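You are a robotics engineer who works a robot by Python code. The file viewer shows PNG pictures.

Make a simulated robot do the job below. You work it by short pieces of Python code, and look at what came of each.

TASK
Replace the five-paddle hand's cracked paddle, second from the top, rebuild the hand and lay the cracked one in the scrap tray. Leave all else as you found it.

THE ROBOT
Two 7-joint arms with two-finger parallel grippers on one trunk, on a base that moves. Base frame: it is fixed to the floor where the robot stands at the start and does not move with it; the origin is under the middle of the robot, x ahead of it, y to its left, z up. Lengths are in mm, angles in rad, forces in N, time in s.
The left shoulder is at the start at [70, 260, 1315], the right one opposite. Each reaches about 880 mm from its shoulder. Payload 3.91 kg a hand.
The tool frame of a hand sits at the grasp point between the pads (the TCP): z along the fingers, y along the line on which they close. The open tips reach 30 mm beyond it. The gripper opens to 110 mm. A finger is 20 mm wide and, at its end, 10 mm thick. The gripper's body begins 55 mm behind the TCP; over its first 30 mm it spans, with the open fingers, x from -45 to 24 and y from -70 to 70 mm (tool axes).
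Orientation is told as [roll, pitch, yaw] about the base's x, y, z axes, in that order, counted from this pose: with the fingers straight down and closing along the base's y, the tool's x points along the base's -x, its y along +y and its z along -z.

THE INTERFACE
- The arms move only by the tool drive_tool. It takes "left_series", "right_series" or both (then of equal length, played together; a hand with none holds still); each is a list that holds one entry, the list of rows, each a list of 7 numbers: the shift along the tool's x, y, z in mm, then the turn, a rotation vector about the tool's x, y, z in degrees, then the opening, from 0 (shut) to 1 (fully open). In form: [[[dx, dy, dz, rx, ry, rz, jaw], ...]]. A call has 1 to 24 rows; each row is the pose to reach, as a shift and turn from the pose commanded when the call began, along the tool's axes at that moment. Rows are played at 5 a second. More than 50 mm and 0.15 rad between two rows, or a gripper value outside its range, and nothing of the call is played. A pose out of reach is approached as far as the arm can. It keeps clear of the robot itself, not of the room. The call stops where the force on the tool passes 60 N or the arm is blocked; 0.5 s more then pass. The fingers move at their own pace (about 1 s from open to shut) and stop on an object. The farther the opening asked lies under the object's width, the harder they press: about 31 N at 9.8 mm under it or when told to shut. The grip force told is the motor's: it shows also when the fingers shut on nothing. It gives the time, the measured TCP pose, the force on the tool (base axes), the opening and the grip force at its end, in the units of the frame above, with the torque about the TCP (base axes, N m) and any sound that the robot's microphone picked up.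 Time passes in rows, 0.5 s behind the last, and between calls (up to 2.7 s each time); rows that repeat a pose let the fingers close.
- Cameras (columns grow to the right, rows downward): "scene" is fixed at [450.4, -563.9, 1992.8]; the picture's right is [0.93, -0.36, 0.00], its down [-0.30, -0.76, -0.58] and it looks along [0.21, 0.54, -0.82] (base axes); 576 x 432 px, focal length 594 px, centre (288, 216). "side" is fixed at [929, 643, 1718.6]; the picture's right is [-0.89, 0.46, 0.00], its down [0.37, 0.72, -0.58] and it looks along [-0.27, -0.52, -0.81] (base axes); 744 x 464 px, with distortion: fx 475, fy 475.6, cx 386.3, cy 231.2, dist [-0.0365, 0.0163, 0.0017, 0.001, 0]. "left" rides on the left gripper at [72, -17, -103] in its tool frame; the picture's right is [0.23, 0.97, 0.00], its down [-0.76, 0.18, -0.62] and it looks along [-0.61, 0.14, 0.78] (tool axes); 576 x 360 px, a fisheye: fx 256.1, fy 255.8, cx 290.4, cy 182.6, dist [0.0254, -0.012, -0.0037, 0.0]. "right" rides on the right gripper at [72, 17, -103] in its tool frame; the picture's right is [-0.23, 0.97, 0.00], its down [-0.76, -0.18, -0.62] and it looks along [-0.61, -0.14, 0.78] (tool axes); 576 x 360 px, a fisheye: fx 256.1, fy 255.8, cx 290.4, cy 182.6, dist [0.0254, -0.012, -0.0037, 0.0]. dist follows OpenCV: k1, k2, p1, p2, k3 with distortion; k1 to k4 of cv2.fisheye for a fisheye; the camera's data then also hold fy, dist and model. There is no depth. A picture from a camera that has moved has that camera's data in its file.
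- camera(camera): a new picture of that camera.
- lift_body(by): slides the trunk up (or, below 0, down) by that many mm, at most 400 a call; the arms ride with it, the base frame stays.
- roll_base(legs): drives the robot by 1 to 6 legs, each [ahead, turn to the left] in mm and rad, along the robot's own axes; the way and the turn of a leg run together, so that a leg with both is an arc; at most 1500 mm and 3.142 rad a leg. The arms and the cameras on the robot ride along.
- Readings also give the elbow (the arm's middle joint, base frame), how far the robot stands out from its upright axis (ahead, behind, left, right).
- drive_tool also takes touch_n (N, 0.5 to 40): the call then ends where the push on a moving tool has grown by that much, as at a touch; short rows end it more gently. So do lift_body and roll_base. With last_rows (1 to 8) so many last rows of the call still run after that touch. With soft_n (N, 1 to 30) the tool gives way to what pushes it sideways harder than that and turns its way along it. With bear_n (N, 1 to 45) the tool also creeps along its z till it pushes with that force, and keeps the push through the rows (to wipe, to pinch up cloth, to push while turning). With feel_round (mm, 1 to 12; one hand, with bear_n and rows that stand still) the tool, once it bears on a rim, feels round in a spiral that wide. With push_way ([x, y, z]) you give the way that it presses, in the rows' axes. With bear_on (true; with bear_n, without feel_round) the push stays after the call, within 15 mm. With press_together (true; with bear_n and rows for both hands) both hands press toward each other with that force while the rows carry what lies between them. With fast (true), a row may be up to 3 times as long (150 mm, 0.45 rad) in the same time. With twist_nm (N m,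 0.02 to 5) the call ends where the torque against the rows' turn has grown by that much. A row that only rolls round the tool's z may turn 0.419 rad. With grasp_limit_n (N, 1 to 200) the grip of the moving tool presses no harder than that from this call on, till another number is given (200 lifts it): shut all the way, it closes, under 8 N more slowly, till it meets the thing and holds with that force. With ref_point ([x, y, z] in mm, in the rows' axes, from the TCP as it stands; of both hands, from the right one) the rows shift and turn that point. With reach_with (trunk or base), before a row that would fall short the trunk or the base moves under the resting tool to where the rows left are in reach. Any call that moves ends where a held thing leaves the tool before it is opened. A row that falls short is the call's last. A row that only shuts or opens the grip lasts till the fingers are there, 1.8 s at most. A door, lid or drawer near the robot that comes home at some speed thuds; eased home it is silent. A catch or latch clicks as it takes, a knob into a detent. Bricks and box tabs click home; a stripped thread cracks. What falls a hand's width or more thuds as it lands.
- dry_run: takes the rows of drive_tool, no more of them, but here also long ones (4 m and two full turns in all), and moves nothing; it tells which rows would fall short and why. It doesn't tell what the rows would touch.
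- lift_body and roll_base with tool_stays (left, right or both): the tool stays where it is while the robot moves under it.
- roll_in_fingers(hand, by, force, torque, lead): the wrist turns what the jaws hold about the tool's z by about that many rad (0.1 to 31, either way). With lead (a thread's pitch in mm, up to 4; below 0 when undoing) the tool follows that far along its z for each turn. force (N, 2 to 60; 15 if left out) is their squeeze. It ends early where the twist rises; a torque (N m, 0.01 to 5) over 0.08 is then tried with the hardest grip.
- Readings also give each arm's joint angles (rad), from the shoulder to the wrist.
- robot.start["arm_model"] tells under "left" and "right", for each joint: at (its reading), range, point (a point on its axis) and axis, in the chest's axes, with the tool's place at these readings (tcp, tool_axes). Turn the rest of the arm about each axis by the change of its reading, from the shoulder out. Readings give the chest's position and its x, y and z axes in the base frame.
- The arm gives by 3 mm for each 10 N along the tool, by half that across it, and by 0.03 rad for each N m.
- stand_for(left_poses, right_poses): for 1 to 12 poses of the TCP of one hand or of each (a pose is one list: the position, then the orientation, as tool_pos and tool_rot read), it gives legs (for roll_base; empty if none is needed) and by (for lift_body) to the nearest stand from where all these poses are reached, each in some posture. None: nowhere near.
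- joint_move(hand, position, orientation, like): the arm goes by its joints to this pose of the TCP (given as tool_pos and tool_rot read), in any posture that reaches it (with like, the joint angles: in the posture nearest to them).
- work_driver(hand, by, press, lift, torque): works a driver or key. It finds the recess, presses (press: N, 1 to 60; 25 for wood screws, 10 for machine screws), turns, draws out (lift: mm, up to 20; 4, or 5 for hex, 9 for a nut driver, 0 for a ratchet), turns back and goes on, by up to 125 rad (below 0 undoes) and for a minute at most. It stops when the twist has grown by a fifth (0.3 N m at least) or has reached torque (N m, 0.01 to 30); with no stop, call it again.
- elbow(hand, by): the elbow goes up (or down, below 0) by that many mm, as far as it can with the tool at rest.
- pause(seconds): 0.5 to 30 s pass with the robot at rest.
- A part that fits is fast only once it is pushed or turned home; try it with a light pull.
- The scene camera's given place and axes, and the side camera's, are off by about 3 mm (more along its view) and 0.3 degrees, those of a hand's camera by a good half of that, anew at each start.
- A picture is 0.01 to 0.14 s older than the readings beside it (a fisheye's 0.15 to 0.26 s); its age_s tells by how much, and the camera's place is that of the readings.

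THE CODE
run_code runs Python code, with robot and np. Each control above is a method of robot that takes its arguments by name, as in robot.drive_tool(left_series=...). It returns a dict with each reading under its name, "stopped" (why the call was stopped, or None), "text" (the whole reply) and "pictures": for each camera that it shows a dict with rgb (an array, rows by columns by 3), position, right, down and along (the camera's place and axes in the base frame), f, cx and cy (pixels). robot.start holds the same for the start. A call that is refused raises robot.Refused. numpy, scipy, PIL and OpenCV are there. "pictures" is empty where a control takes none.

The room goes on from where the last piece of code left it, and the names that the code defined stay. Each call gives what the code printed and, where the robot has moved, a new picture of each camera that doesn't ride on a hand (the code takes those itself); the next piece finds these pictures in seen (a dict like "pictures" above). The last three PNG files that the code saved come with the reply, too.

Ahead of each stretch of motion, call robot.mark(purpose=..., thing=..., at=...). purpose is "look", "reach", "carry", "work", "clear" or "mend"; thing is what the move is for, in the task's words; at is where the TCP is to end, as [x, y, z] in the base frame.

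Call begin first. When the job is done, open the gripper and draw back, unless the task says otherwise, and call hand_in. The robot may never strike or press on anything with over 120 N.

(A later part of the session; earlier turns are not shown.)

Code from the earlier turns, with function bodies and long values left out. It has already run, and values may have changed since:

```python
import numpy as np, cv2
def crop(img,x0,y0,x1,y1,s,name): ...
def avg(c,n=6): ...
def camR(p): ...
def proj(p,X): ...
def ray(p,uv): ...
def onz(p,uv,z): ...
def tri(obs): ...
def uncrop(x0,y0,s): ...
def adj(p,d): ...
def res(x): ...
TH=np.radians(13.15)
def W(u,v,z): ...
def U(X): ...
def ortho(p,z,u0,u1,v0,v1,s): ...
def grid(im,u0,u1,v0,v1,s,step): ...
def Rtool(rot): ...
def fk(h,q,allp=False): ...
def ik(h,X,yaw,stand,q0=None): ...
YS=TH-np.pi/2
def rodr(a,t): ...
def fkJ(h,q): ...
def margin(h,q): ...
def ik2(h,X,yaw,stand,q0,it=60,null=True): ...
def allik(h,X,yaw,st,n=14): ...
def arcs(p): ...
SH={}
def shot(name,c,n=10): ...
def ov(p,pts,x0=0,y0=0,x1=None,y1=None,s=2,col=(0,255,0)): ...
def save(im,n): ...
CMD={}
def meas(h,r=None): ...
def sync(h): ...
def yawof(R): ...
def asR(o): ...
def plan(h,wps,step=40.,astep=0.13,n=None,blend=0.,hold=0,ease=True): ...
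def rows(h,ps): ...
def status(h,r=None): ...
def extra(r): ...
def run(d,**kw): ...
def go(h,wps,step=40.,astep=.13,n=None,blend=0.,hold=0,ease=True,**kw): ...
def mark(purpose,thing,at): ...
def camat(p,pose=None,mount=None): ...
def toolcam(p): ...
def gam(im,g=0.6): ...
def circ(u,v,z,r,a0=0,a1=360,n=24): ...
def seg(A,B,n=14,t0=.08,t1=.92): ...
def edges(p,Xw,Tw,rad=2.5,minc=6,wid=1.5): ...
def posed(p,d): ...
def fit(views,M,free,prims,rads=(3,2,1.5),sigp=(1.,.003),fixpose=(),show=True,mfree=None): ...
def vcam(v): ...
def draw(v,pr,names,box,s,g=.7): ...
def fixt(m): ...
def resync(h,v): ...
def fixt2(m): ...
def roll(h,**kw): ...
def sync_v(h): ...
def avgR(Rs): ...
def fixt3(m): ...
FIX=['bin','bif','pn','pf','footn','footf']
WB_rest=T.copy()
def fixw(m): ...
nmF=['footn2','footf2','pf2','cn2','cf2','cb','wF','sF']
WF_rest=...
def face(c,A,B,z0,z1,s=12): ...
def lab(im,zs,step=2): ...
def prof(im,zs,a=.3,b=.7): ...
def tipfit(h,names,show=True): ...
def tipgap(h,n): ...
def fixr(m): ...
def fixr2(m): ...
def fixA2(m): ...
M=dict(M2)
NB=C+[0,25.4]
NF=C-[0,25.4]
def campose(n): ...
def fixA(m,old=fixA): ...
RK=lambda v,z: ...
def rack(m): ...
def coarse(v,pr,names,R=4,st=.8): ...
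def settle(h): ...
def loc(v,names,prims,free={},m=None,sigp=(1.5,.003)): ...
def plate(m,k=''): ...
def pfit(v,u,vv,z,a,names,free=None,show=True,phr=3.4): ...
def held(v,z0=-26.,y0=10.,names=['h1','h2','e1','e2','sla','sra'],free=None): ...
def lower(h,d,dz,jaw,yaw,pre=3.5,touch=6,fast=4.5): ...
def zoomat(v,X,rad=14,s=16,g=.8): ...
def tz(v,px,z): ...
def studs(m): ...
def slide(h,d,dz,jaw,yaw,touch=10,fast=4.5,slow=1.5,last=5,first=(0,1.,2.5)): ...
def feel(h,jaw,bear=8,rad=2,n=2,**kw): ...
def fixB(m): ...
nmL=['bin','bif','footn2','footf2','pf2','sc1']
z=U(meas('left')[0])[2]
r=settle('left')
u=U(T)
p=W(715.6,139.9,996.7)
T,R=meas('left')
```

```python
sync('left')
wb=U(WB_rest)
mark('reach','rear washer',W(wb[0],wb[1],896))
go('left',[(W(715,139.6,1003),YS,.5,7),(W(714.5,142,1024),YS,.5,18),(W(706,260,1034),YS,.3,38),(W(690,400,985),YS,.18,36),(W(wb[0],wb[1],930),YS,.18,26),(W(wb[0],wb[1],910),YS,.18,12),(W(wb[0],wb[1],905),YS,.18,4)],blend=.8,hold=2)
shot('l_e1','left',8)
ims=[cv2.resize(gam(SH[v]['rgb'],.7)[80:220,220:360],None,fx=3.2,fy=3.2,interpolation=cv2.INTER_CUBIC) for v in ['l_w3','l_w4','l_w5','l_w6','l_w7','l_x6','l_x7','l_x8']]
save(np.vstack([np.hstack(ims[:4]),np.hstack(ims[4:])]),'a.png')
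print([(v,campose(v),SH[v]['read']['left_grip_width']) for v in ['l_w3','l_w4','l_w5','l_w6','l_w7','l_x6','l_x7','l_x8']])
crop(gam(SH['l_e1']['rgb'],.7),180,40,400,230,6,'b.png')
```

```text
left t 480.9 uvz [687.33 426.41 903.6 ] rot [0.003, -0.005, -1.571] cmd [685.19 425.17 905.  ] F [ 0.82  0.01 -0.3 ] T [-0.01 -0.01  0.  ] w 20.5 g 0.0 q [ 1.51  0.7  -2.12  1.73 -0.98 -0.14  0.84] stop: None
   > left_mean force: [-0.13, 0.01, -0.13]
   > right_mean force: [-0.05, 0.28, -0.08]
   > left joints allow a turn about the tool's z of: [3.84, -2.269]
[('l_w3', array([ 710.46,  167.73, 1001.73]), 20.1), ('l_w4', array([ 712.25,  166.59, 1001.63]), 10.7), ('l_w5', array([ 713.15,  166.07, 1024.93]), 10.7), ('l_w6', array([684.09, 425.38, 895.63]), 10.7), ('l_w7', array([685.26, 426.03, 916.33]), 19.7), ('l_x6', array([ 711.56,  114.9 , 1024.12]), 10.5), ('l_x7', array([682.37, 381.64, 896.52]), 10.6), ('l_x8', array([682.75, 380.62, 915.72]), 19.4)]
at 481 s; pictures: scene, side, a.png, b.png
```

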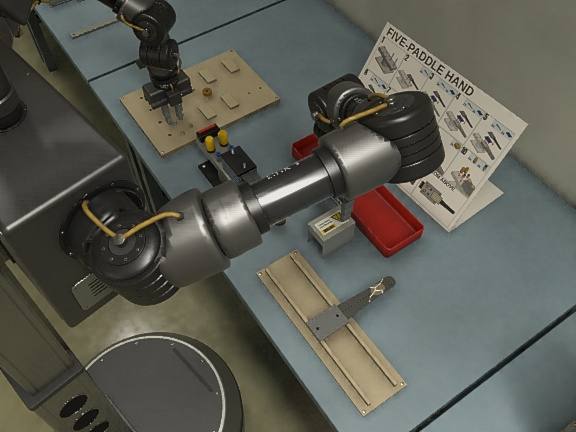

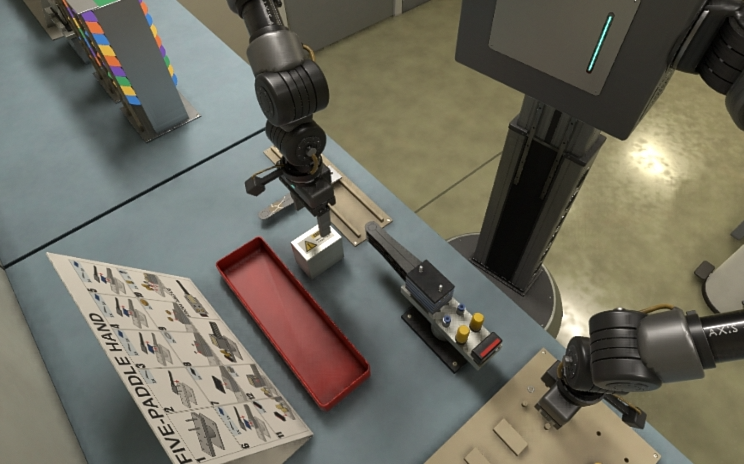

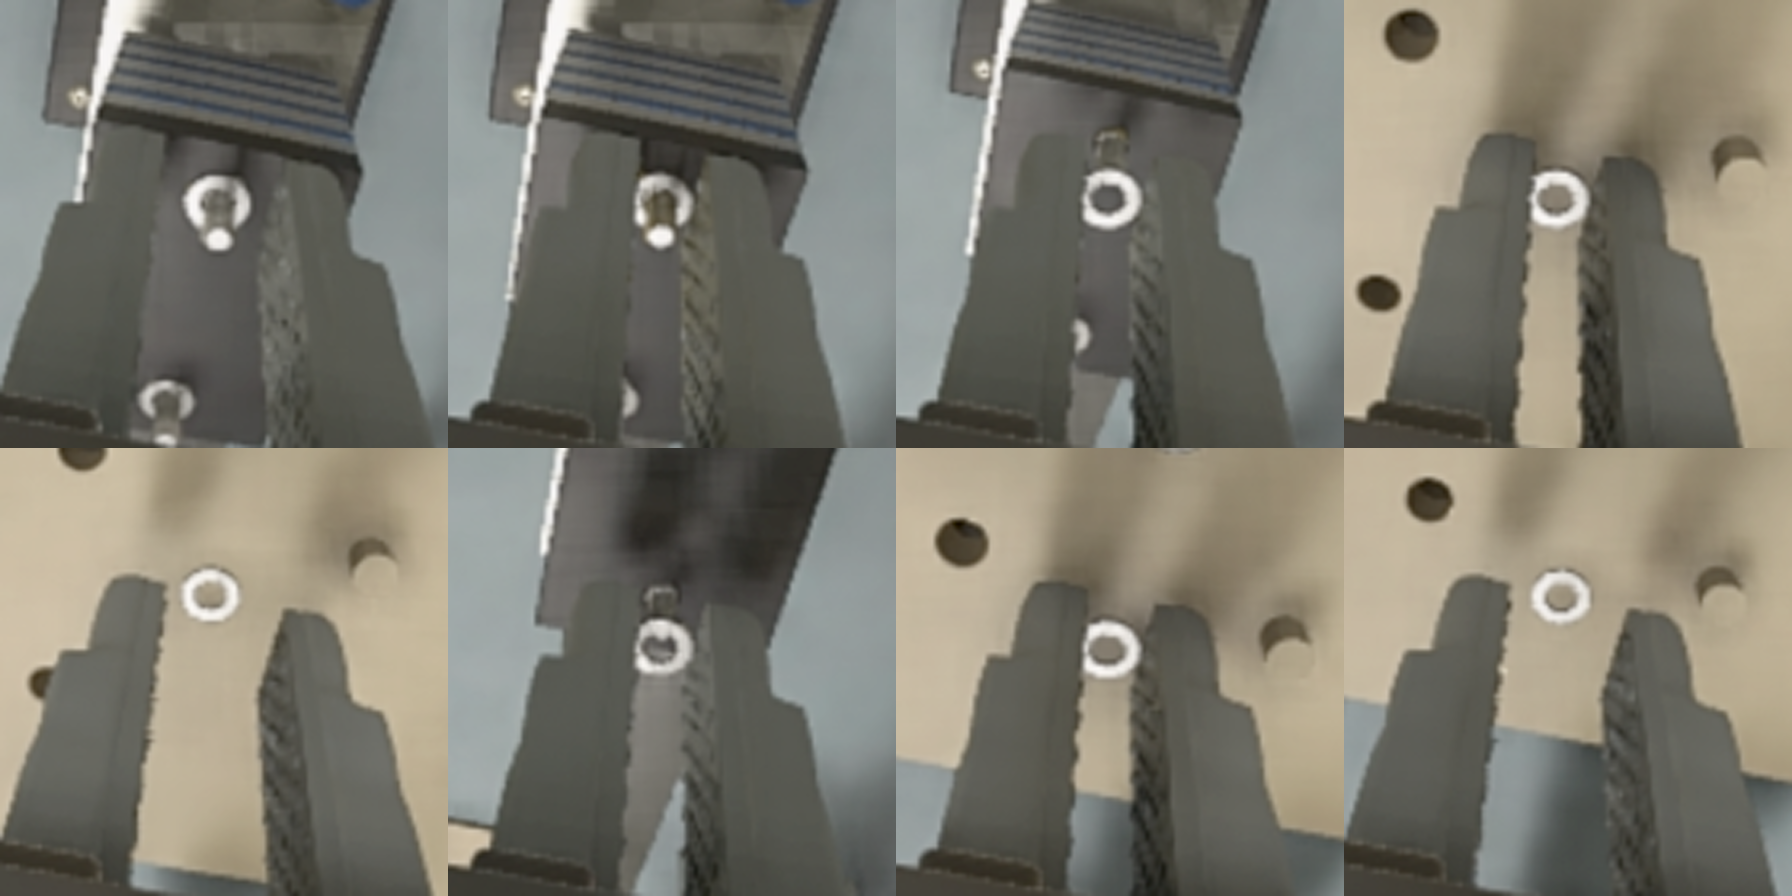

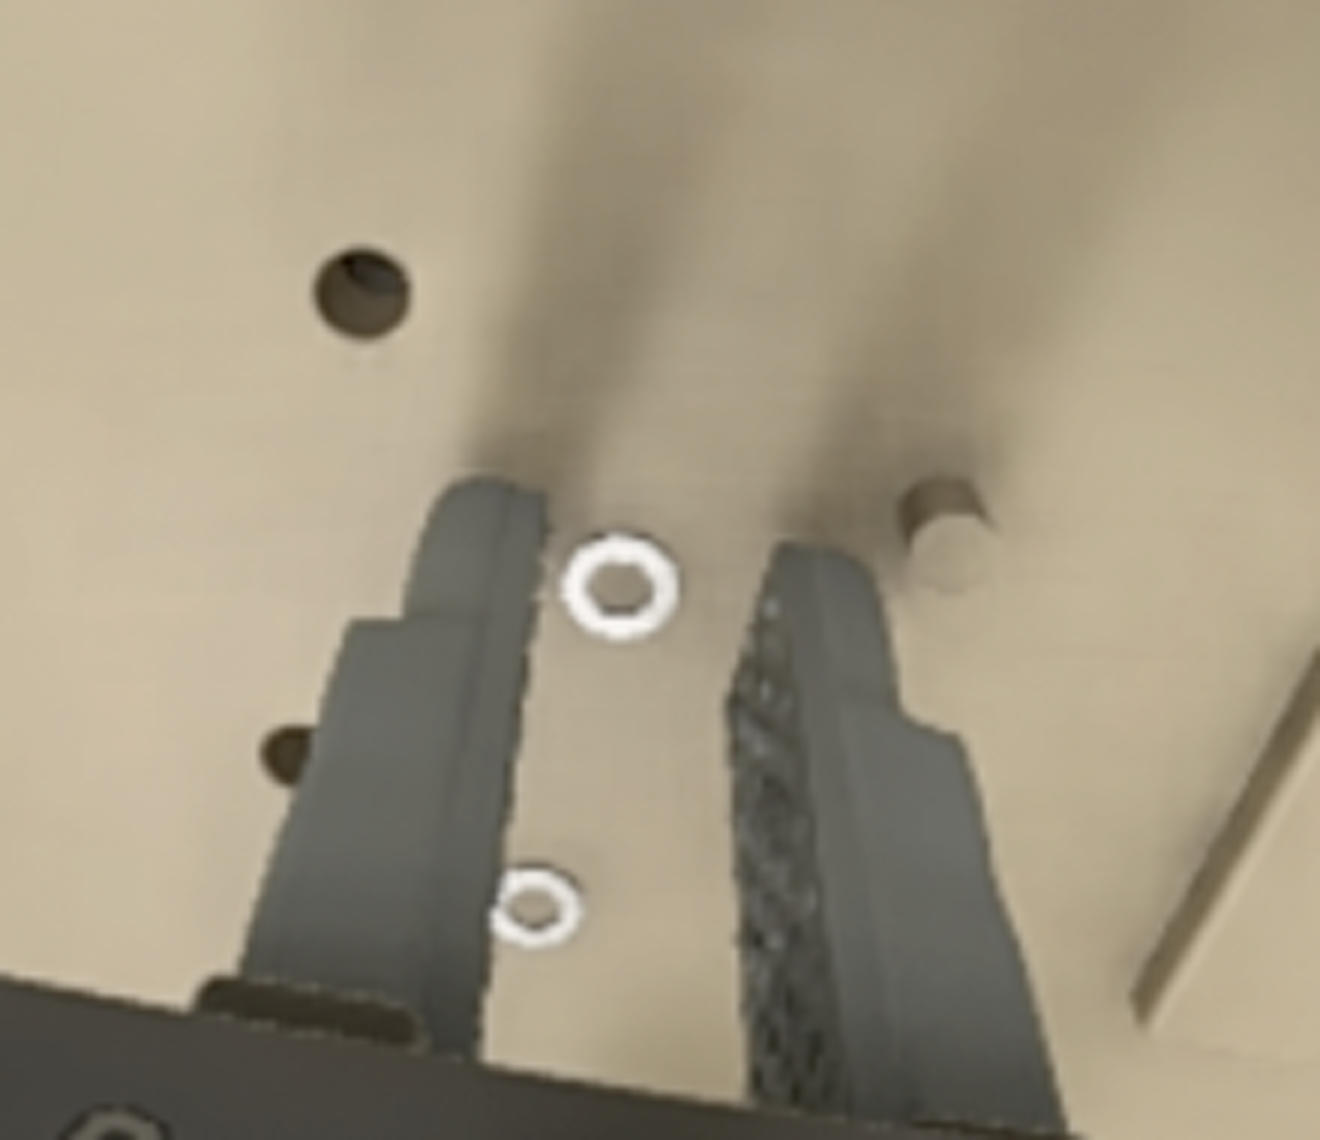

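```python
def wash(m): return {'wo':circ(m['pu'],m['pv_'],m['pz_'],m['ro'],0,360,28),'wi':circ(m['pu'],m['pv_'],m['pz_'],m['ri'],0,360,16)}
def wfit(v,px,z,free=None):
    if 'pose' not in SH[v]: SH[v]['d']=np.zeros(6); SH[v]['pose']=meas(SH[v]['cam'],SH[v]['read'])
    T,R=SH[v]['pose']
    if z<200: z=T[2]-z
    X=U(onz(vcam(v),px,z))
    m=fit({v:['wo','wi']},dict(pu=X[0],pv_=X[1],pz_=z,ro=6.,ri=3.2),free or dict(pu=2,pv_=2,ro=.3,ri=.3),wash,rads=(2,1.5,1.2),fixpose=(v,),show=False)
    print(v,'washer',np.round([m['pu'],m['pv_'],m['pz_'],m['ro'],m['ri']],2),'tool',U(T),'in tool',np.round(R.T@(W(m['pu'],m['pv_'],m['pz_'])-T),2))
    return m
for v in ['l_w5','l_w6','l_x6','l_x7']: wfit(v,(286,142),28.4)
mB=wfit('l_e1',(283,137.3),867.6); mF=wfit('l_e1',(268.5,190.7),867.6)
wfit('l_w7',(285,125),867.6); wfit('l_x8',(287,126.5),867.6);
```

```text
l_w5 washer [713.89 164.78 994.19   5.85   3.18] tool [ 713.94  165.32 1022.59] in tool [-0.37 -0.12 28.4 ]
l_w6 washer [685.17 424.64 867.6    5.75   3.24] tool [685.19 425.17 896.  ] in tool [-0.41 -0.1  28.4 ]
l_x6 washer [713.87 114.36 992.93   5.69   3.2 ] tool [ 713.91  114.99 1021.33] in tool [-0.51 -0.11 28.4 ]
l_x7 washer [685.02 381.27 867.4    5.73   3.27] tool [685.05 382.38 895.8 ] in tool [-1.02 -0.04 28.4 ]
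l_e1 washer [685.77 424.11 867.6    5.72   3.32] tool [687.33 426.41 903.6 ] in tool [-2.12 -1.67 36.01]
l_e1 washer [684.59 379.66 867.6    5.71   3.23] tool [687.33 426.41 903.6 ] in tool [-46.57  -2.87  36.22]
l_w7 washer [685.92 423.46 867.6    5.62   3.32] tool [686.67 423.59 916.3 ] in tool [ 0.06 -0.9  48.7 ]
l_x8 washer [684.98 380.97 867.6    5.68   3.31] tool [684.52 380.96 915.8 ] in tool [ 0.15  0.46 48.2 ]
at 481 s; pictures: none, as the robot has not moved
```

```python
def touchdown(h,d,dz,jaw,yaw,touch=2):
    u=U(CMD[h][0]); x,y=u[0]+d[0],u[1]+d[1]
    zs=[min(2.,dz*.3)]
    while zs[-1]<dz-3: zs.append(min(zs[-1]+2.5,dz-2.99))
    while zs[-1]<dz+2.5: zs.append(zs[-1]+.8)
    r=run({h:[(W(x,y,u[2]-z),asR(yaw),jaw) for z in zs]},touch_n=touch)
    if r['stopped']:
        t=U(meas(h)[0]); CMD[h]=(W(x,y,t[2]),CMD[h][1])
    return r
r=touchdown('left',(-1.5,-1.9),7.8,.18,YS)
shot('l_e2','left',6); wfit('l_e2',(286,142),28.4)
crop(gam(SH['l_e2']['rgb'],.7),220,80,360,220,6,'b.png')
```

```text
left t 483.4 uvz [687.08 424.01 895.3 ] rot [0.003, -0.005, -1.571] cmd [683.69 423.27 894.59] F [ 0.37 -0.19  0.6 ] T [0.02 0.06 0.  ] w 20.5 g 0.1 q [ 1.49  0.69 -2.12  1.72 -0.97 -0.15  0.83] stop: stopped in row 10 (left hand): the force on the tool changed by as much as was asked; the commanded pose now lies on the row's line, as far along as the tool got
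   > left joints allow a turn about the tool's z of: [3.84, -2.269]
   > stopped in row 10 (left hand): the force on the tool changed by as much as was asked; the commanded pose now lies on the row's line, as far along as the tool got
l_e2 washer [686.94 424.19 866.9    5.74   3.35] tool [687.08 424.01 895.3 ] in tool [ 0.33 -0.23 28.4 ]
at 483 s; pictures: scene, side, b.png
```

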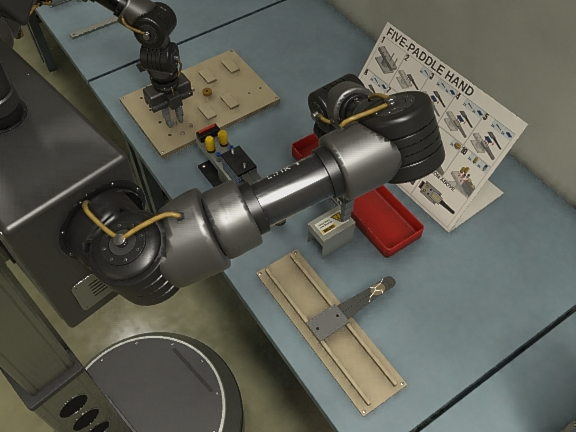

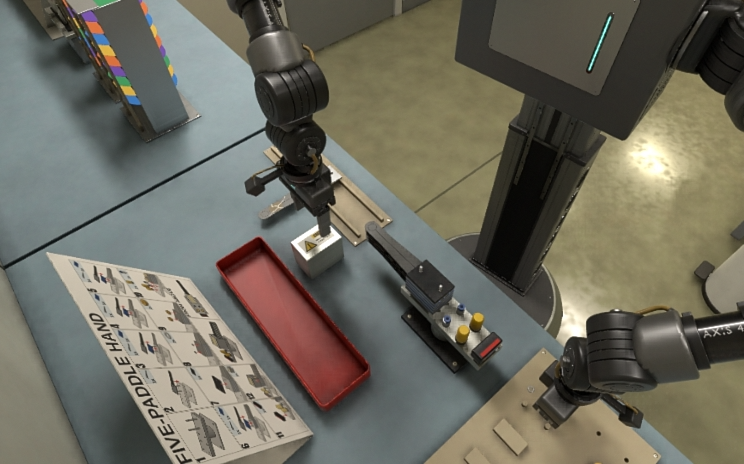

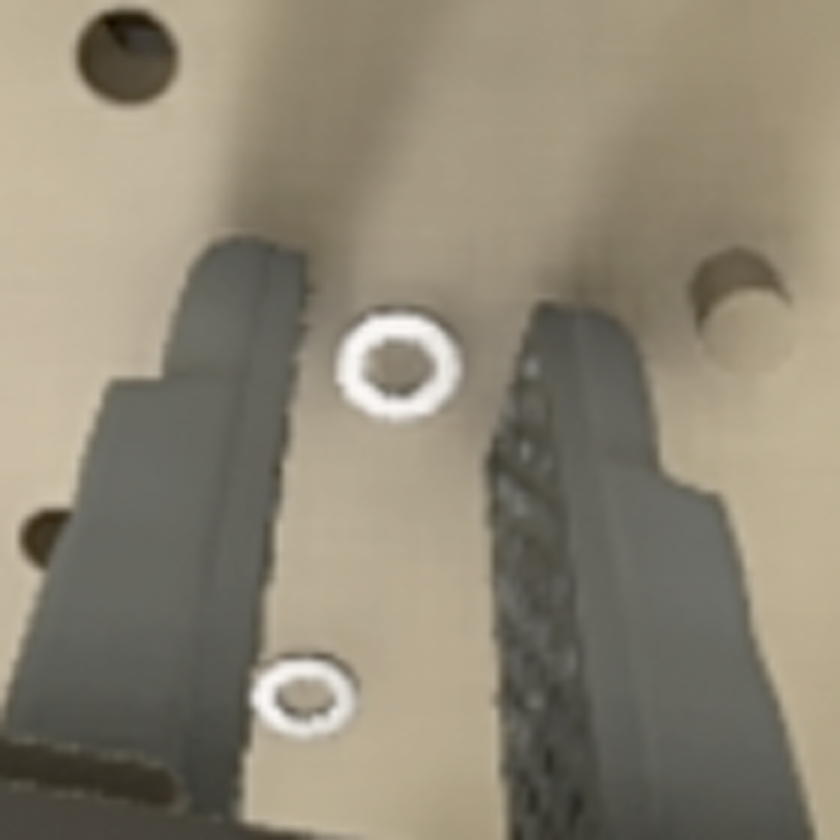

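```python
T,R=CMD['left']; u=U(T)
p=W(u[0],u[1],u[2]-.2)
run({'left':[(p,R,.07)]*3},grasp_limit_n=6)
mark('carry','rear washer',W(NB[0],NB[1],1000.8))
go('left',[(W(u[0],u[1],u[2]+3),YS,.07,1.5),(W(u[0],u[1],u[2]+20),YS,.07,8)],ease=False)
shot('l_e3','left',6); wfit('l_e3',(286,142),28.4)
crop(gam(SH['l_e3']['rgb'],.7),220,80,360,220,6,'b.png')
print(NB,NF)
```

```text
left t 484.7 uvz [686.99 423.62 895.3 ] rot [0.002, -0.005, -1.571] cmd [683.69 423.27 895.1 ] F [0.41 0.01 0.6 ] T [0.02 0.01 0.01] w 10.7 g 11.6 q [ 1.49  0.69 -2.12  1.72 -0.98 -0.15  0.84] stop: None
   > left_mean force: [-0.28, -0.03, 0.55]
   > right_mean force: [0.52, -0.12, -0.07]
   > left joints allow a turn about the tool's z of: [3.84, -2.269]
left t 486.2 uvz [686.13 423.92 916.5 ] rot [0.003, -0.005, -1.571] cmd [683.69 423.27 915.3 ] F [-0.65 -0.16  0.2 ] T [-0.01  0.    0.  ] w 10.7 g 11.5 q [ 1.53  0.71 -2.11  1.76 -1.02 -0.14  0.86] stop: None
   > left joints allow a turn about the tool's z of: [4.014, -2.269]
l_e3 washer [686.21 424.49 888.1    5.67   3.43] tool [686.13 423.92 916.5 ] in tool [ 0.71 -0.01 28.4 ]
[714.67 165.01] [714.67 114.21]
at 486 s; pictures: scene, side, b.png
```

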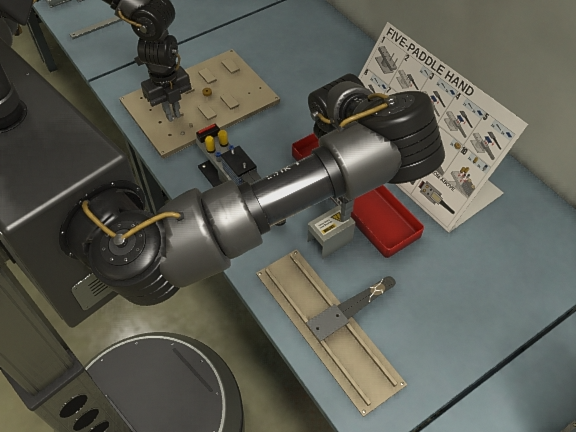

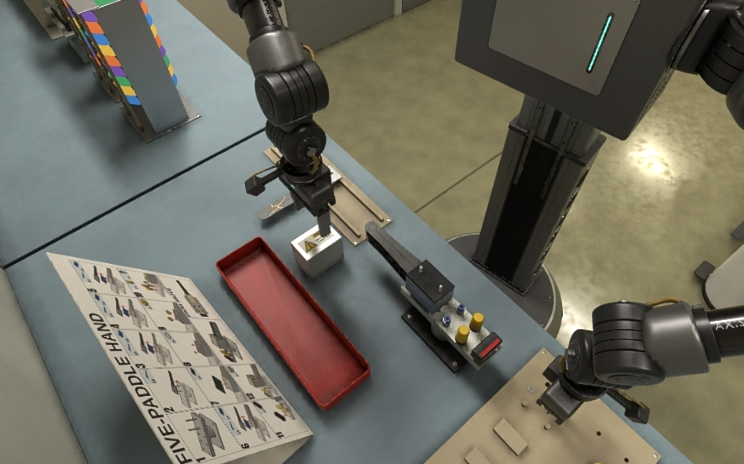

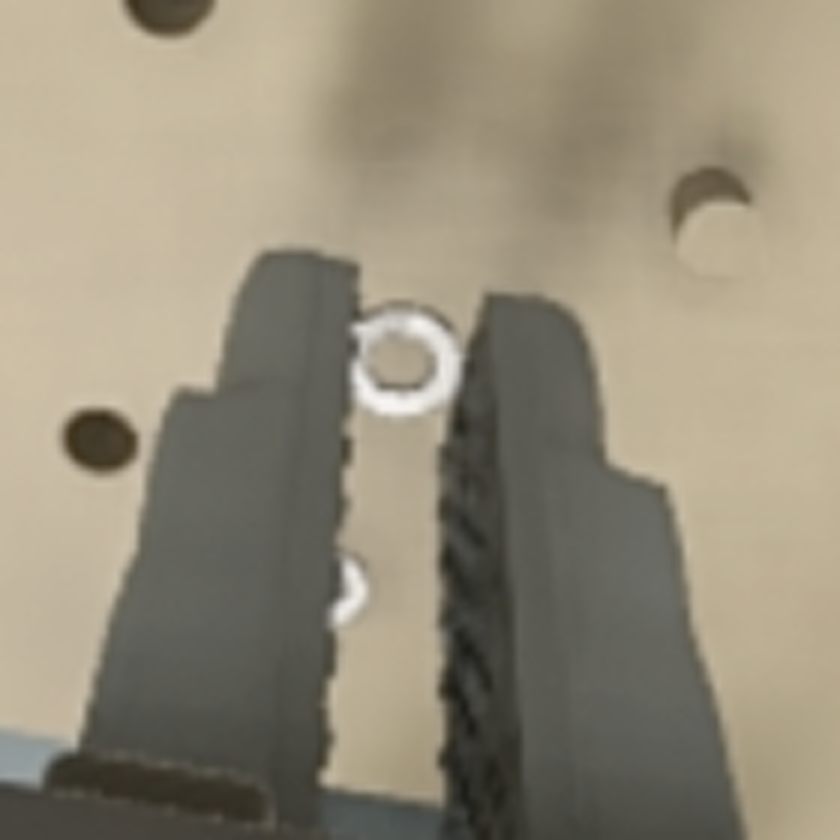

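```python
T,R=meas('left'); CMD['left']=(W(686.1,423.9,916),R)
tu,tv=NB[0]+.8,NB[1]-.7
go('left',[(W(688,418,975),YS,.07,28),(W(702,320,1032),YS,.07,34),(W(tu,tv+18,1034),YS,.07,30),(W(tu,tv,1024),YS,.07,9),(W(tu,tv,1018.5),YS,.07,3)],blend=.8,hold=2)
shot('l_e4','left',8)
print(FIX)
loc('l_e4',FIX,fixA); m=wfit('l_e4',(286,141),28.4)
loc('l_w4',FIX,fixA); loc('l_w5',FIX,fixA)
pr=fixA(M); pr.update(wash(m))
save(draw('l_e4',pr,FIX+['wo','sB','cb'],(200,0,380,180),6),'b.png')
```

```text
left t 489.9 uvz [ 714.69  164.62 1017.5 ] rot [-0.004, 0.002, -1.573] cmd [ 715.47  164.31 1018.5 ] F [-0.06  0.63  0.5 ] T [ 0.05 -0.02 -0.02] w 10.7 g 11.9 q [ 1.66  0.12 -1.91  1.78 -1.24  0.02  1.48] stop: None
   > left_mean force: [-0.3, -0.29, -0.39]
   > right_mean force: [-0.23, -0.15, 0.14]
   > left joints allow a turn about the tool's z of: [4.712, -1.571]
['bin', 'bif', 'pn', 'pf', 'footn', 'footf']
l_e4 tool [ 713.95  164.38 1016.77] rot [-0.0004, 0.002, -1.567] d [-0.75 -0.24 -0.73] bin:20/0.08 bif:20/0.05 pn:14/0.10 pf:14/0.08 footn:18/0.13 footf:18/0.11
l_e4 washer [713.85 165.21 988.37   5.83   3.28] tool [ 713.95  164.38 1016.77] in tool [ 0.77 -0.09 28.4 ]
l_w4 tool [ 714.23  166.14 1000.78] rot [0.0044, -0.0038, -1.5726] d [-0.84 -0.55 -0.92] bin:20/0.11 bif:20/0.11 pn:14/0.15 pf:14/0.14 footn:18/0.11 footf:18/0.32
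l_w5 tool [ 714.16  165.35 1022.56] rot [0.0045, -0.0036, -1.5728] d [-1.25 -0.13 -0.54] bin:20/0.08 bif:20/0.07 pn:14/0.09 pf:14/0.07 footn:18/0.12 footf:18/0.08
at 490 s; pictures: scene, side, b.png
```

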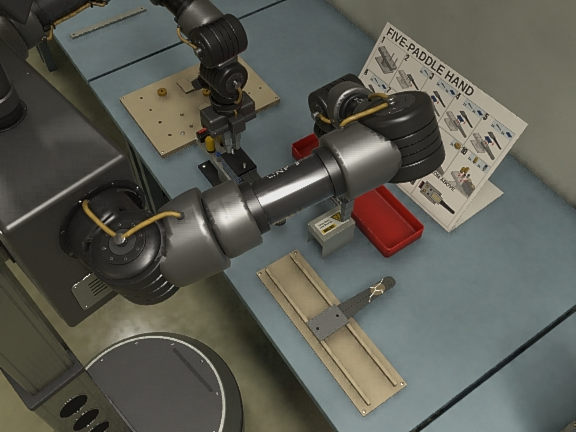

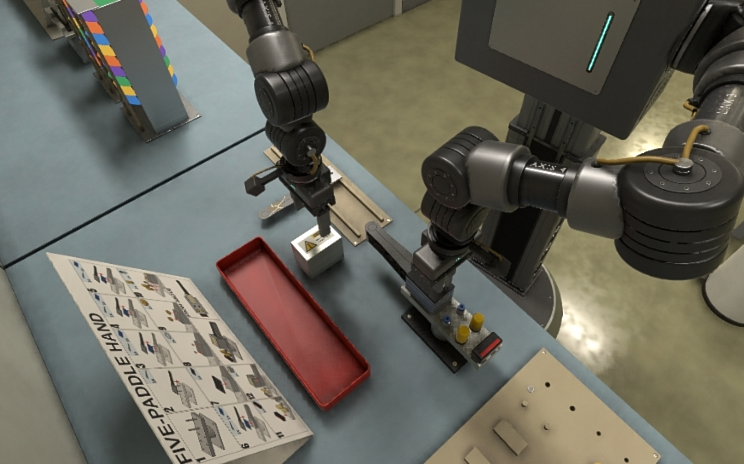

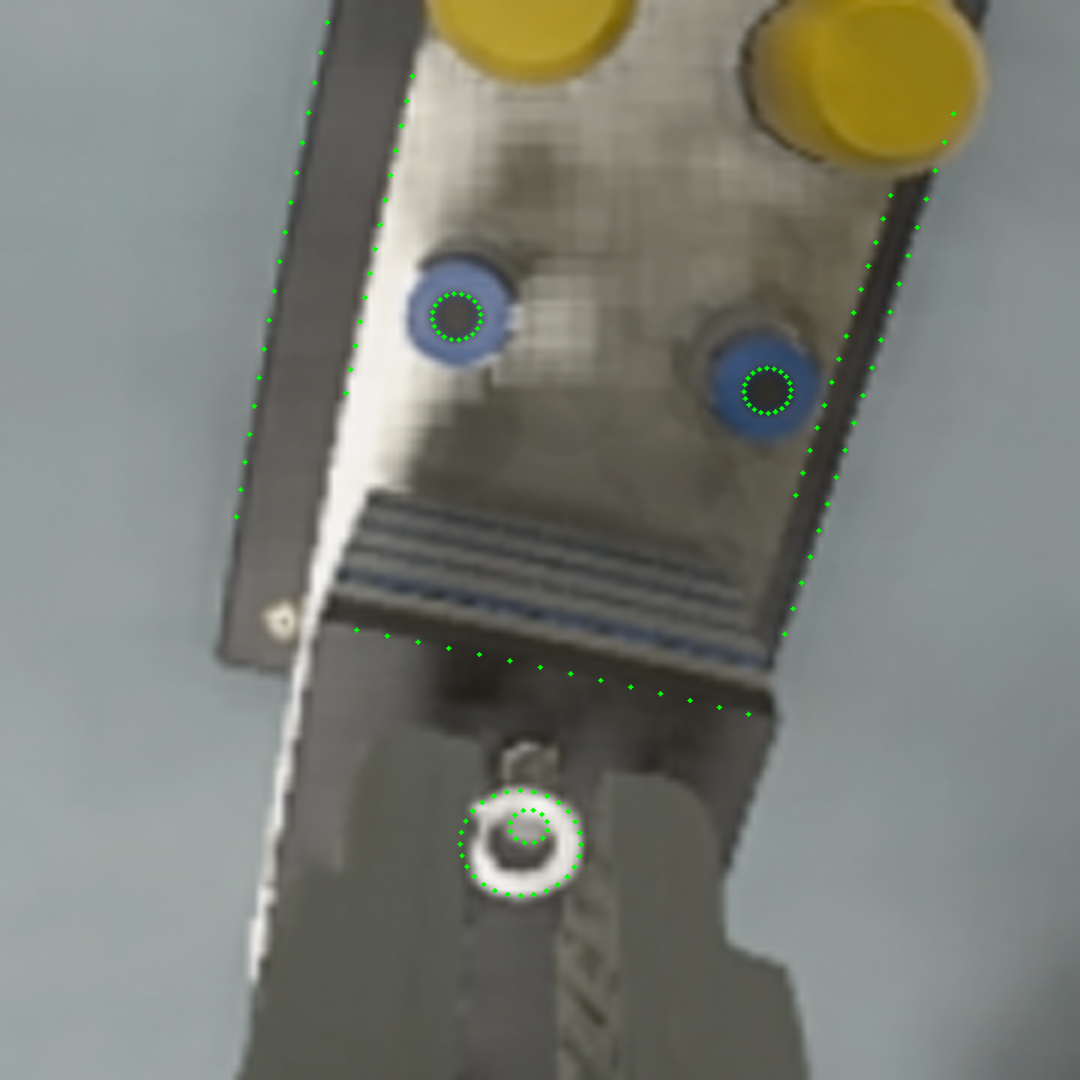

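```python
def lowerw(h,d,dz,jaw,yaw,touch=2.5):
    u=U(CMD[h][0]); x,y=u[0]+d[0],u[1]+d[1]
    zs=[.3,1.2,2.2,3.2,4.2,5.5]
    while zs[-1]<dz-2.5: zs.append(min(zs[-1]+2.2,dz-2.49))
    while zs[-1]<dz+2: zs.append(zs[-1]+.8)
    r=run({h:[(W(x,y,u[2]-z),asR(yaw),jaw) for z in zs]},touch_n=touch)
    if r['stopped']:
        t=U(meas(h)[0]); CMD[h]=(W(x,y,t[2]),CMD[h][1])
    return r
r=lowerw('left',(.5,-.2),15.8,.07,YS)
shot('l_e5','left',10); shot('r_e5','right',6)
loc('l_e5',FIX,fixA); m=wfit('l_e5',(286,141),28.4)
ims=[cv2.resize(gam(SH[v]['rgb'],.8)[120:170,262:312],None,fx=14,fy=14,interpolation=cv2.INTER_CUBIC) for v in ['l_w4','l_e5']]
save(np.hstack(ims),'a.png')
```

```text
left t 493.7 uvz [ 715.47  164.85 1001.1 ] rot [-0.002, 0.002, -1.573] cmd [ 715.97  164.11 1000.39] F [-0.22  0.36  0.6 ] T [0.01 0.03 0.03] w 10.8 g 11.7 q [ 1.63  0.12 -1.92  1.76 -1.22 -0.01  1.46] stop: stopped in row 16 (left hand): the force on the tool changed by as much as was asked; the commanded pose now lies on the row's line, as far along as the tool got
   > left joints allow a turn about the tool's z of: [4.712, -1.571]
   > stopped in row 16 (left hand): the force on the tool changed by as much as was asked; the commanded pose now lies on the row's line, as far along as the tool got
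l_e5 tool [ 714.46  164.06 1000.81] rot [0.0003, 0.0019, -1.5668] d [-1.01 -0.8  -0.29] bin:20/0.13 bif:20/0.08 pn:14/0.16 pf:14/0.18 footn:18/0.13 footf:18/0.10
l_e5 washer [714.3  164.99 972.41   5.94   3.21] tool [ 714.46  164.06 1000.81] in tool [ 0.88 -0.16 28.4 ]
at 494 s; pictures: scene, side, a.png
```

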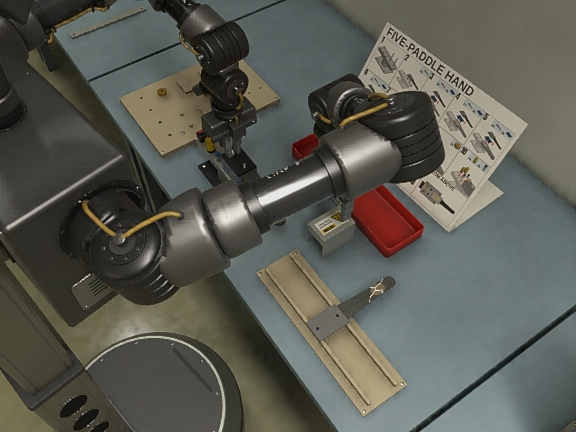

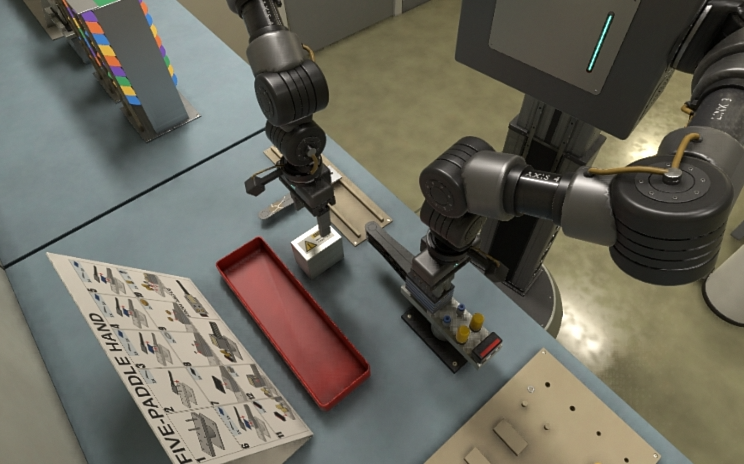

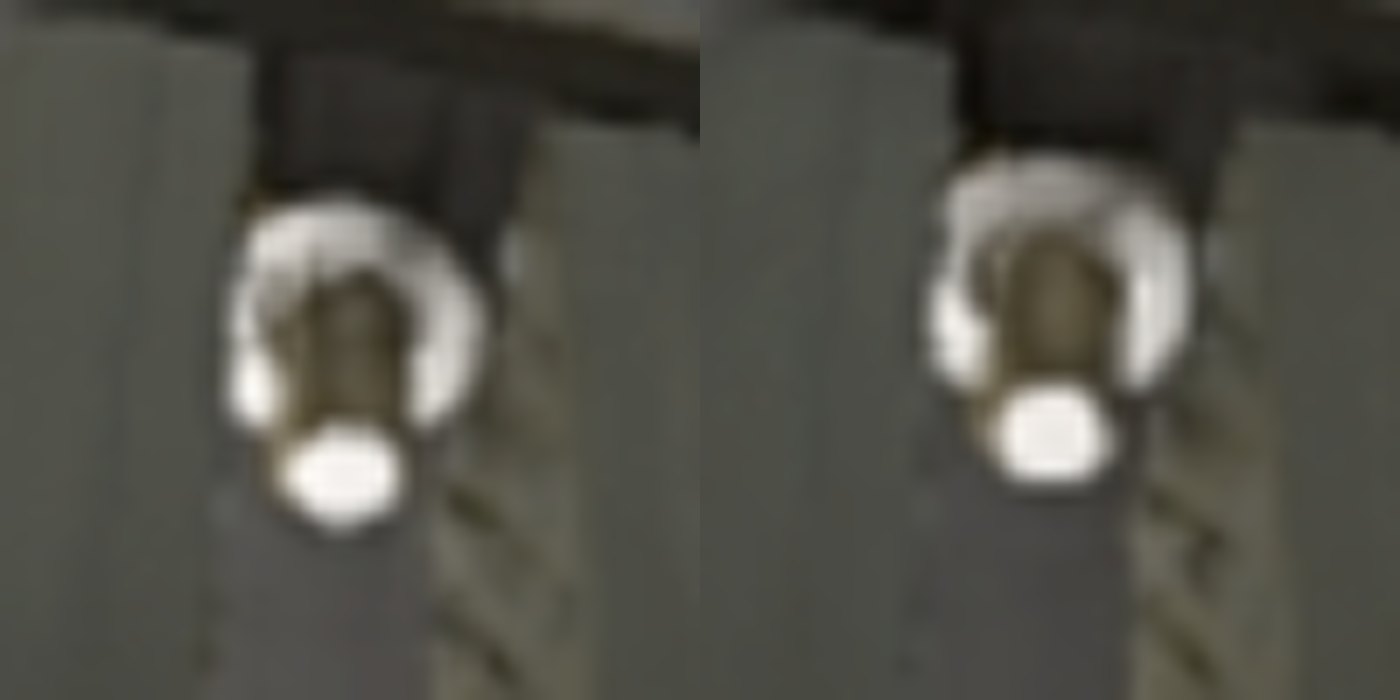

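```python
T,R=CMD['left']; u=U(T)
mark('clear','rear washer',W(u[0],u[1],1022))
run({'left':[(T,R,.18)]*2})
shot('l_e6','left',6)
mark('reach','front washer',W(685.3,380.8,896))
go('left',[(W(u[0],u[1],1008),YS,.18,6),(W(714.5,167,1026),YS,.18,16),(W(704,270,1030),YS,.18,36),(W(688,365,975),YS,.18,34),(W(685.3,380.8,930),YS,.18,26),(W(685.3,380.8,910),YS,.18,12),(W(685.3,380.8,905),YS,.18,4)],blend=.8,hold=2)
shot('l_g1','left',8); shot('sd_g1','side',6); shot('r_g1','right',6)
m=wfit('l_g1',(286,135),867.6)
save(draw('l_g1',wash(m),['wo'],(220,80,360,220),6),'a.png')
crop(gam(SH['l_e6']['rgb'],.8),250,100,330,220,9,'b.png')
```

```text
left t 494.5 uvz [ 715.56  164.83 1001.2 ] rot [-0.002, 0.002, -1.573] cmd [ 715.97  164.11 1001.1 ] F [-0.29  0.07  0.9 ] T [ 0.03 -0.02 -0.02] w 19.8 g 0.0 q [ 1.63  0.12 -1.92  1.76 -1.22 -0.01  1.46] stop: None
   > left_mean force: [-0.4, 0.04, 0.58]
   > right_mean force: [-0.18, -0.28, 0.09]
   > left joints allow a turn about the tool's z of: [4.712, -1.571]
left t 498.0 uvz [684.28 382.15 905.6 ] rot [-0.004, 0.002, -1.573] cmd [685.3 380.8 905. ] F [ 0.09  0.39 -0.1 ] T [0.01 0.02 0.02] w 19.9 g 0.0 q [ 1.5   0.61 -2.12  1.78 -1.01 -0.17  0.97] stop: None
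   > left_mean force: [0.29, -0.14, -0.17]
   > right_mean force: [0.02, 0.08, 0.43]
   > left joints allow a turn about the tool's z of: [4.014, -2.094]
l_g1 washer [683.18 380.11 867.6    5.72   3.3 ] tool [684.28 382.15 905.6 ] in tool [-2.11 -0.95 38.  ]
at 498 s; pictures: scene, side, a.png, b.png
```

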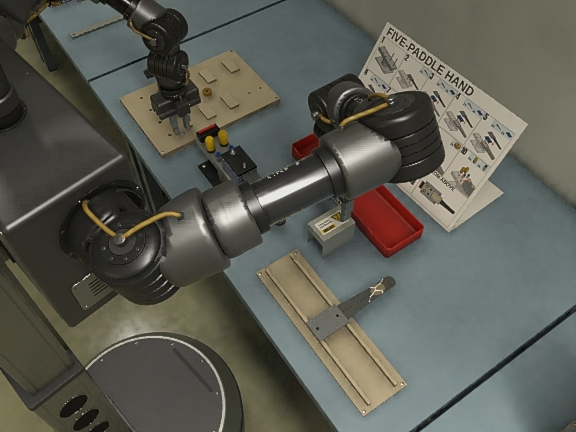

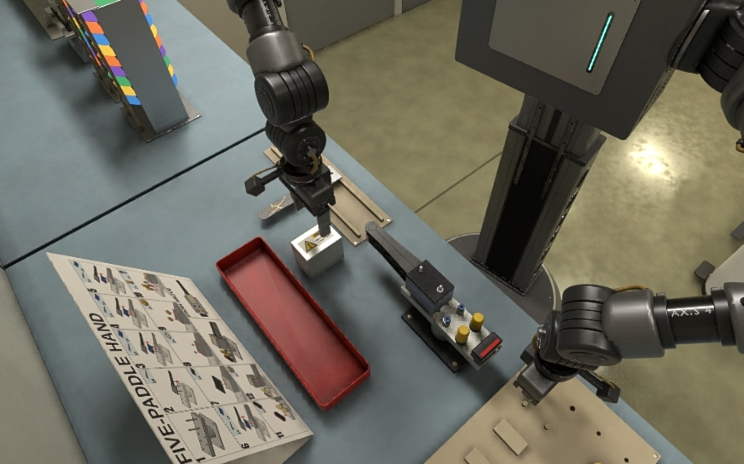

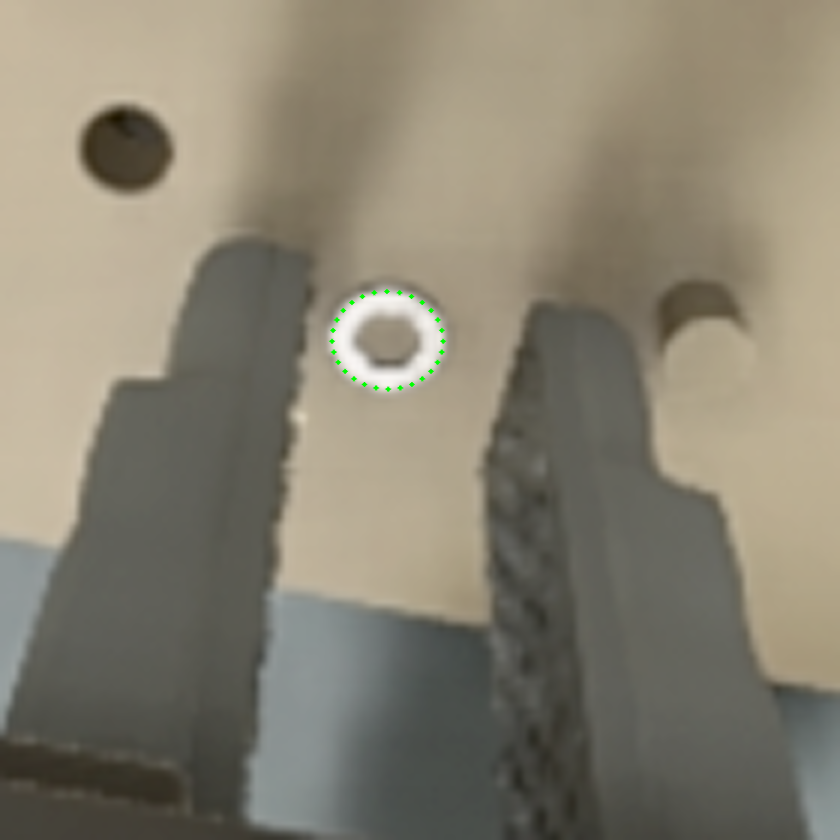

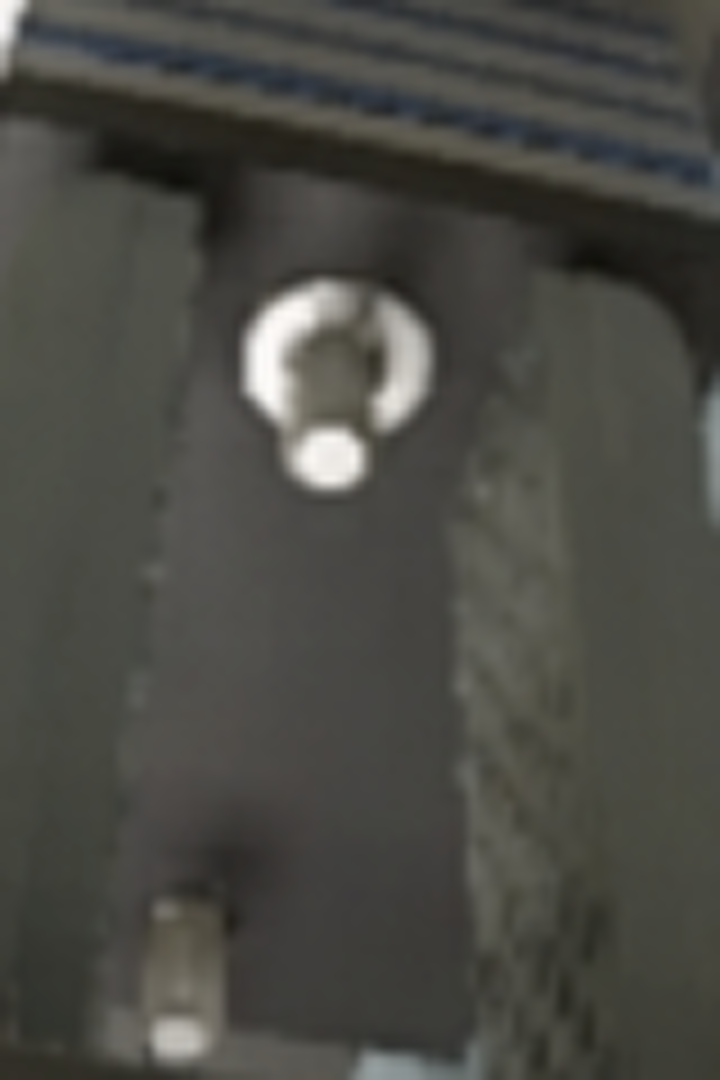

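```python
r=touchdown('left',(-.9,-1.7),9.6,.18,YS)
shot('l_g2','left',6); m=wfit('l_g2',(286,142),28.4)
T,R=SH['l_g2']['pose']; e=R.T@(W(m['pu'],m['pv_'],m['pz_'])-T)
if r['stopped'] and np.hypot(*e[:2])<2:
    T,R=CMD['left']; u=U(T); p=W(u[0],u[1],u[2]-.2)
    run({'left':[(p,R,.07)]*3},grasp_limit_n=6)
    mark('carry','front washer',W(NF[0],NF[1],1000.8))
    go('left',[(W(u[0],u[1],u[2]+3),YS,.07,1.5),(W(u[0],u[1],u[2]+20),YS,.07,8)],ease=False)
    shot('l_g3','left',6); wfit('l_g3',(286,142),28.4)
    crop(gam(SH['l_g3']['rgb'],.7),220,80,360,220,6,'b.png')
```

```text
left t 500.2 uvz [684.32 379.67 895.7 ] rot [-0.002, 0.002, -1.573] cmd [684.4  379.1  892.79] F [-0.45  0.72  1.  ] T [-0.02  0.   -0.03] w 19.8 g 0.2 q [ 1.48  0.6  -2.12  1.76 -1.   -0.18  0.96] stop: stopped in row 8 (left hand): the force on the tool changed by as much as was asked; the commanded pose now lies on the row's line, as far along as the tool got
   > left joints allow a turn about the tool's z of: [4.014, -2.094]
   > stopped in row 8 (left hand): the force on the tool changed by as much as was asked; the commanded pose now lies on the row's line, as far along as the tool got
l_g2 washer [684.52 380.18 867.3    5.72   3.3 ] tool [684.32 379.67 895.7 ] in tool [ 0.45  0.26 28.4 ]
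left t 502.5 uvz [683.79 379.59 895.6 ] rot [-0.002, 0.002, -1.573] cmd [684.4 379.1 895.5] F [-0.5 -0.4  0.6] T [ 0.03 -0.01 -0.01] w 10.4 g 16.6 q [ 1.48  0.6  -2.12  1.76 -1.   -0.18  0.96] stop: None
   > left_mean force: [0.0, -0.08, 0.22]
   > right_mean force: [0.12, -0.09, -0.09]
   > left joints allow a turn about the tool's z of: [4.014, -2.094]
left t 504.0 uvz [684.55 378.9  915.4 ] rot [-0.002, 0.002, -1.573] cmd [684.4 379.1 915.7] F [0.67 0.67 0.5 ] T [-0.01 -0.01 -0.01] w 10.4 g 16.5 q [ 1.52  0.61 -2.1   1.81 -1.03 -0.17  0.99] stop: None
   > left joints allow a turn about the tool's z of: [4.014, -2.094]
l_g3 washer [684.51 379.97 887.     5.71   3.42] tool [684.55 378.9  915.4 ] in tool [ 1.02  0.01 28.4 ]
at 504 s; pictures: scene, side, b.png
```

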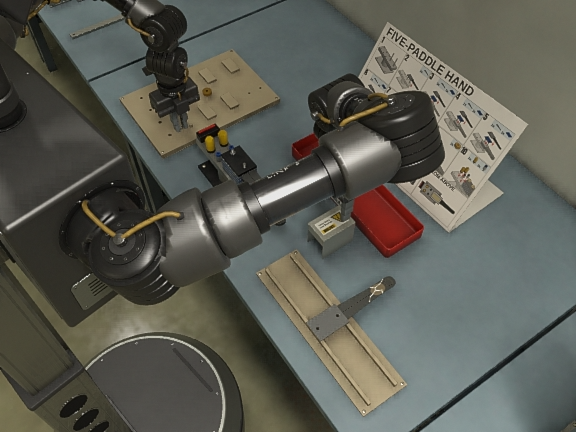

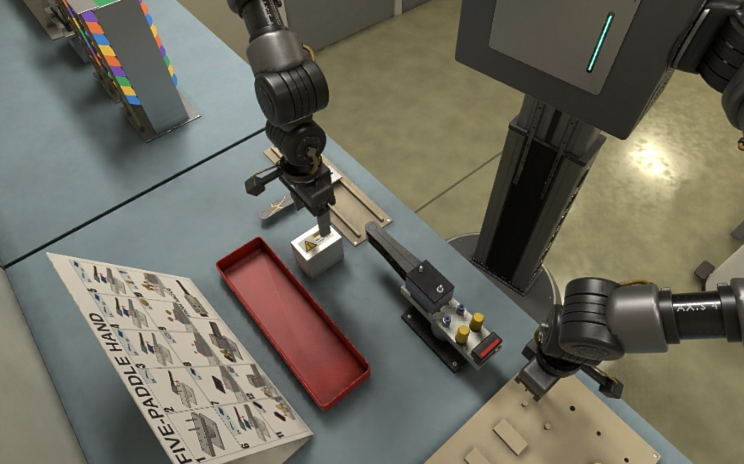

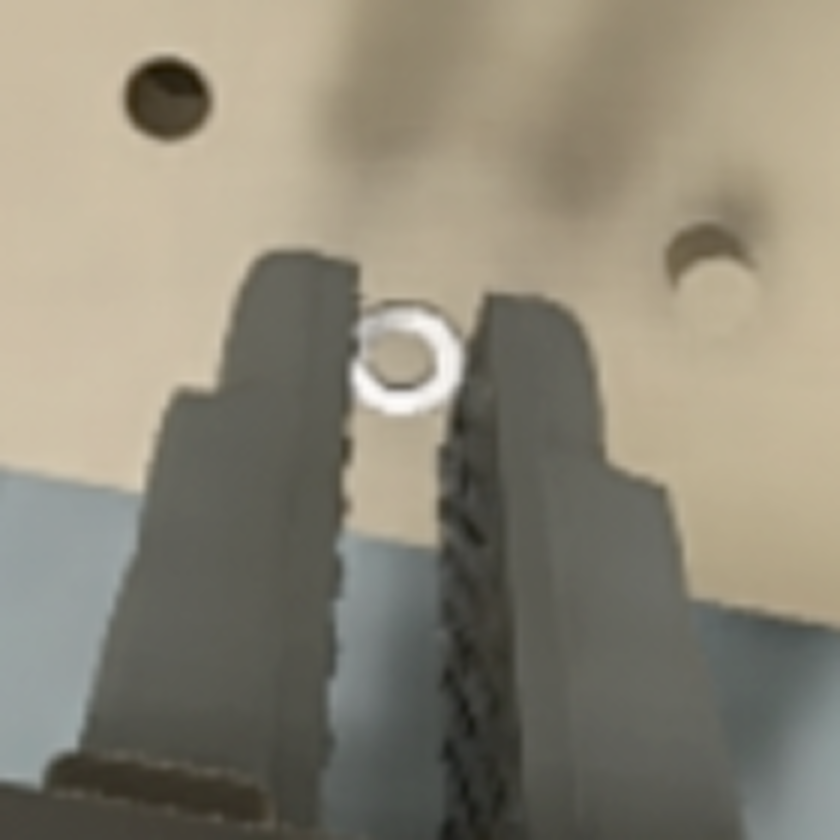

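```python
tu,tv=NF[0]+1.1,NF[1]-1.0
go('left',[(W(687,374,975),YS,.07,28),(W(702,290,1032),YS,.07,34),(W(tu,tv+18,1034),YS,.07,32),(W(tu,tv,1024),YS,.07,9),(W(tu,tv,1018.8),YS,.07,3)],blend=.8,hold=2)
shot('l_g4','left',8)
print(nmF)
nmF2=[n for n in nmF if n[0] not in 'wc']
loc('l_g4',nmF2,fixA); m=wfit('l_g4',(286,141),28.4)
pr=fixA(M); pr.update(wash(m))
save(draw('l_g4',pr,nmF2+['wo','sF','sB','wB','cb'],(200,0,380,180),6),'b.png')
```

```text
left t 507.7 uvz [ 714.57  114.43 1019.3 ] rot [-0.002, 0.002, -1.573] cmd [ 715.77  113.21 1018.8 ] F [0.41 0.01 0.2 ] T [0.01 0.01 0.  ] w 10.4 g 15.8 q [ 1.7  -0.02 -1.97  1.71 -1.16  0.08  1.55] stop: None
   > left_mean force: [-0.22, 0.09, 0.06]
   > right_mean force: [-0.18, 0.06, -0.18]
   > left joints allow a turn about the tool's z of: [4.712, -1.396]
['footn2', 'footf2', 'pf2', 'cn2', 'cf2', 'cb', 'wF', 'sF']
l_g4 tool [ 713.92  110.96 1017.64] rot [0.0001, 0.0008, -1.5714] d [-0.65 -3.48 -1.66] footn2:13/0.19 footf2:10/0.09 pf2:8/0.09 sF:10/0.70
l_g4 washer [713.89 112.04 989.24   5.81   3.25] tool [ 713.92  110.96 1017.64] in tool [ 1.06 -0.04 28.4 ]
at 508 s; pictures: scene, side, b.png
```

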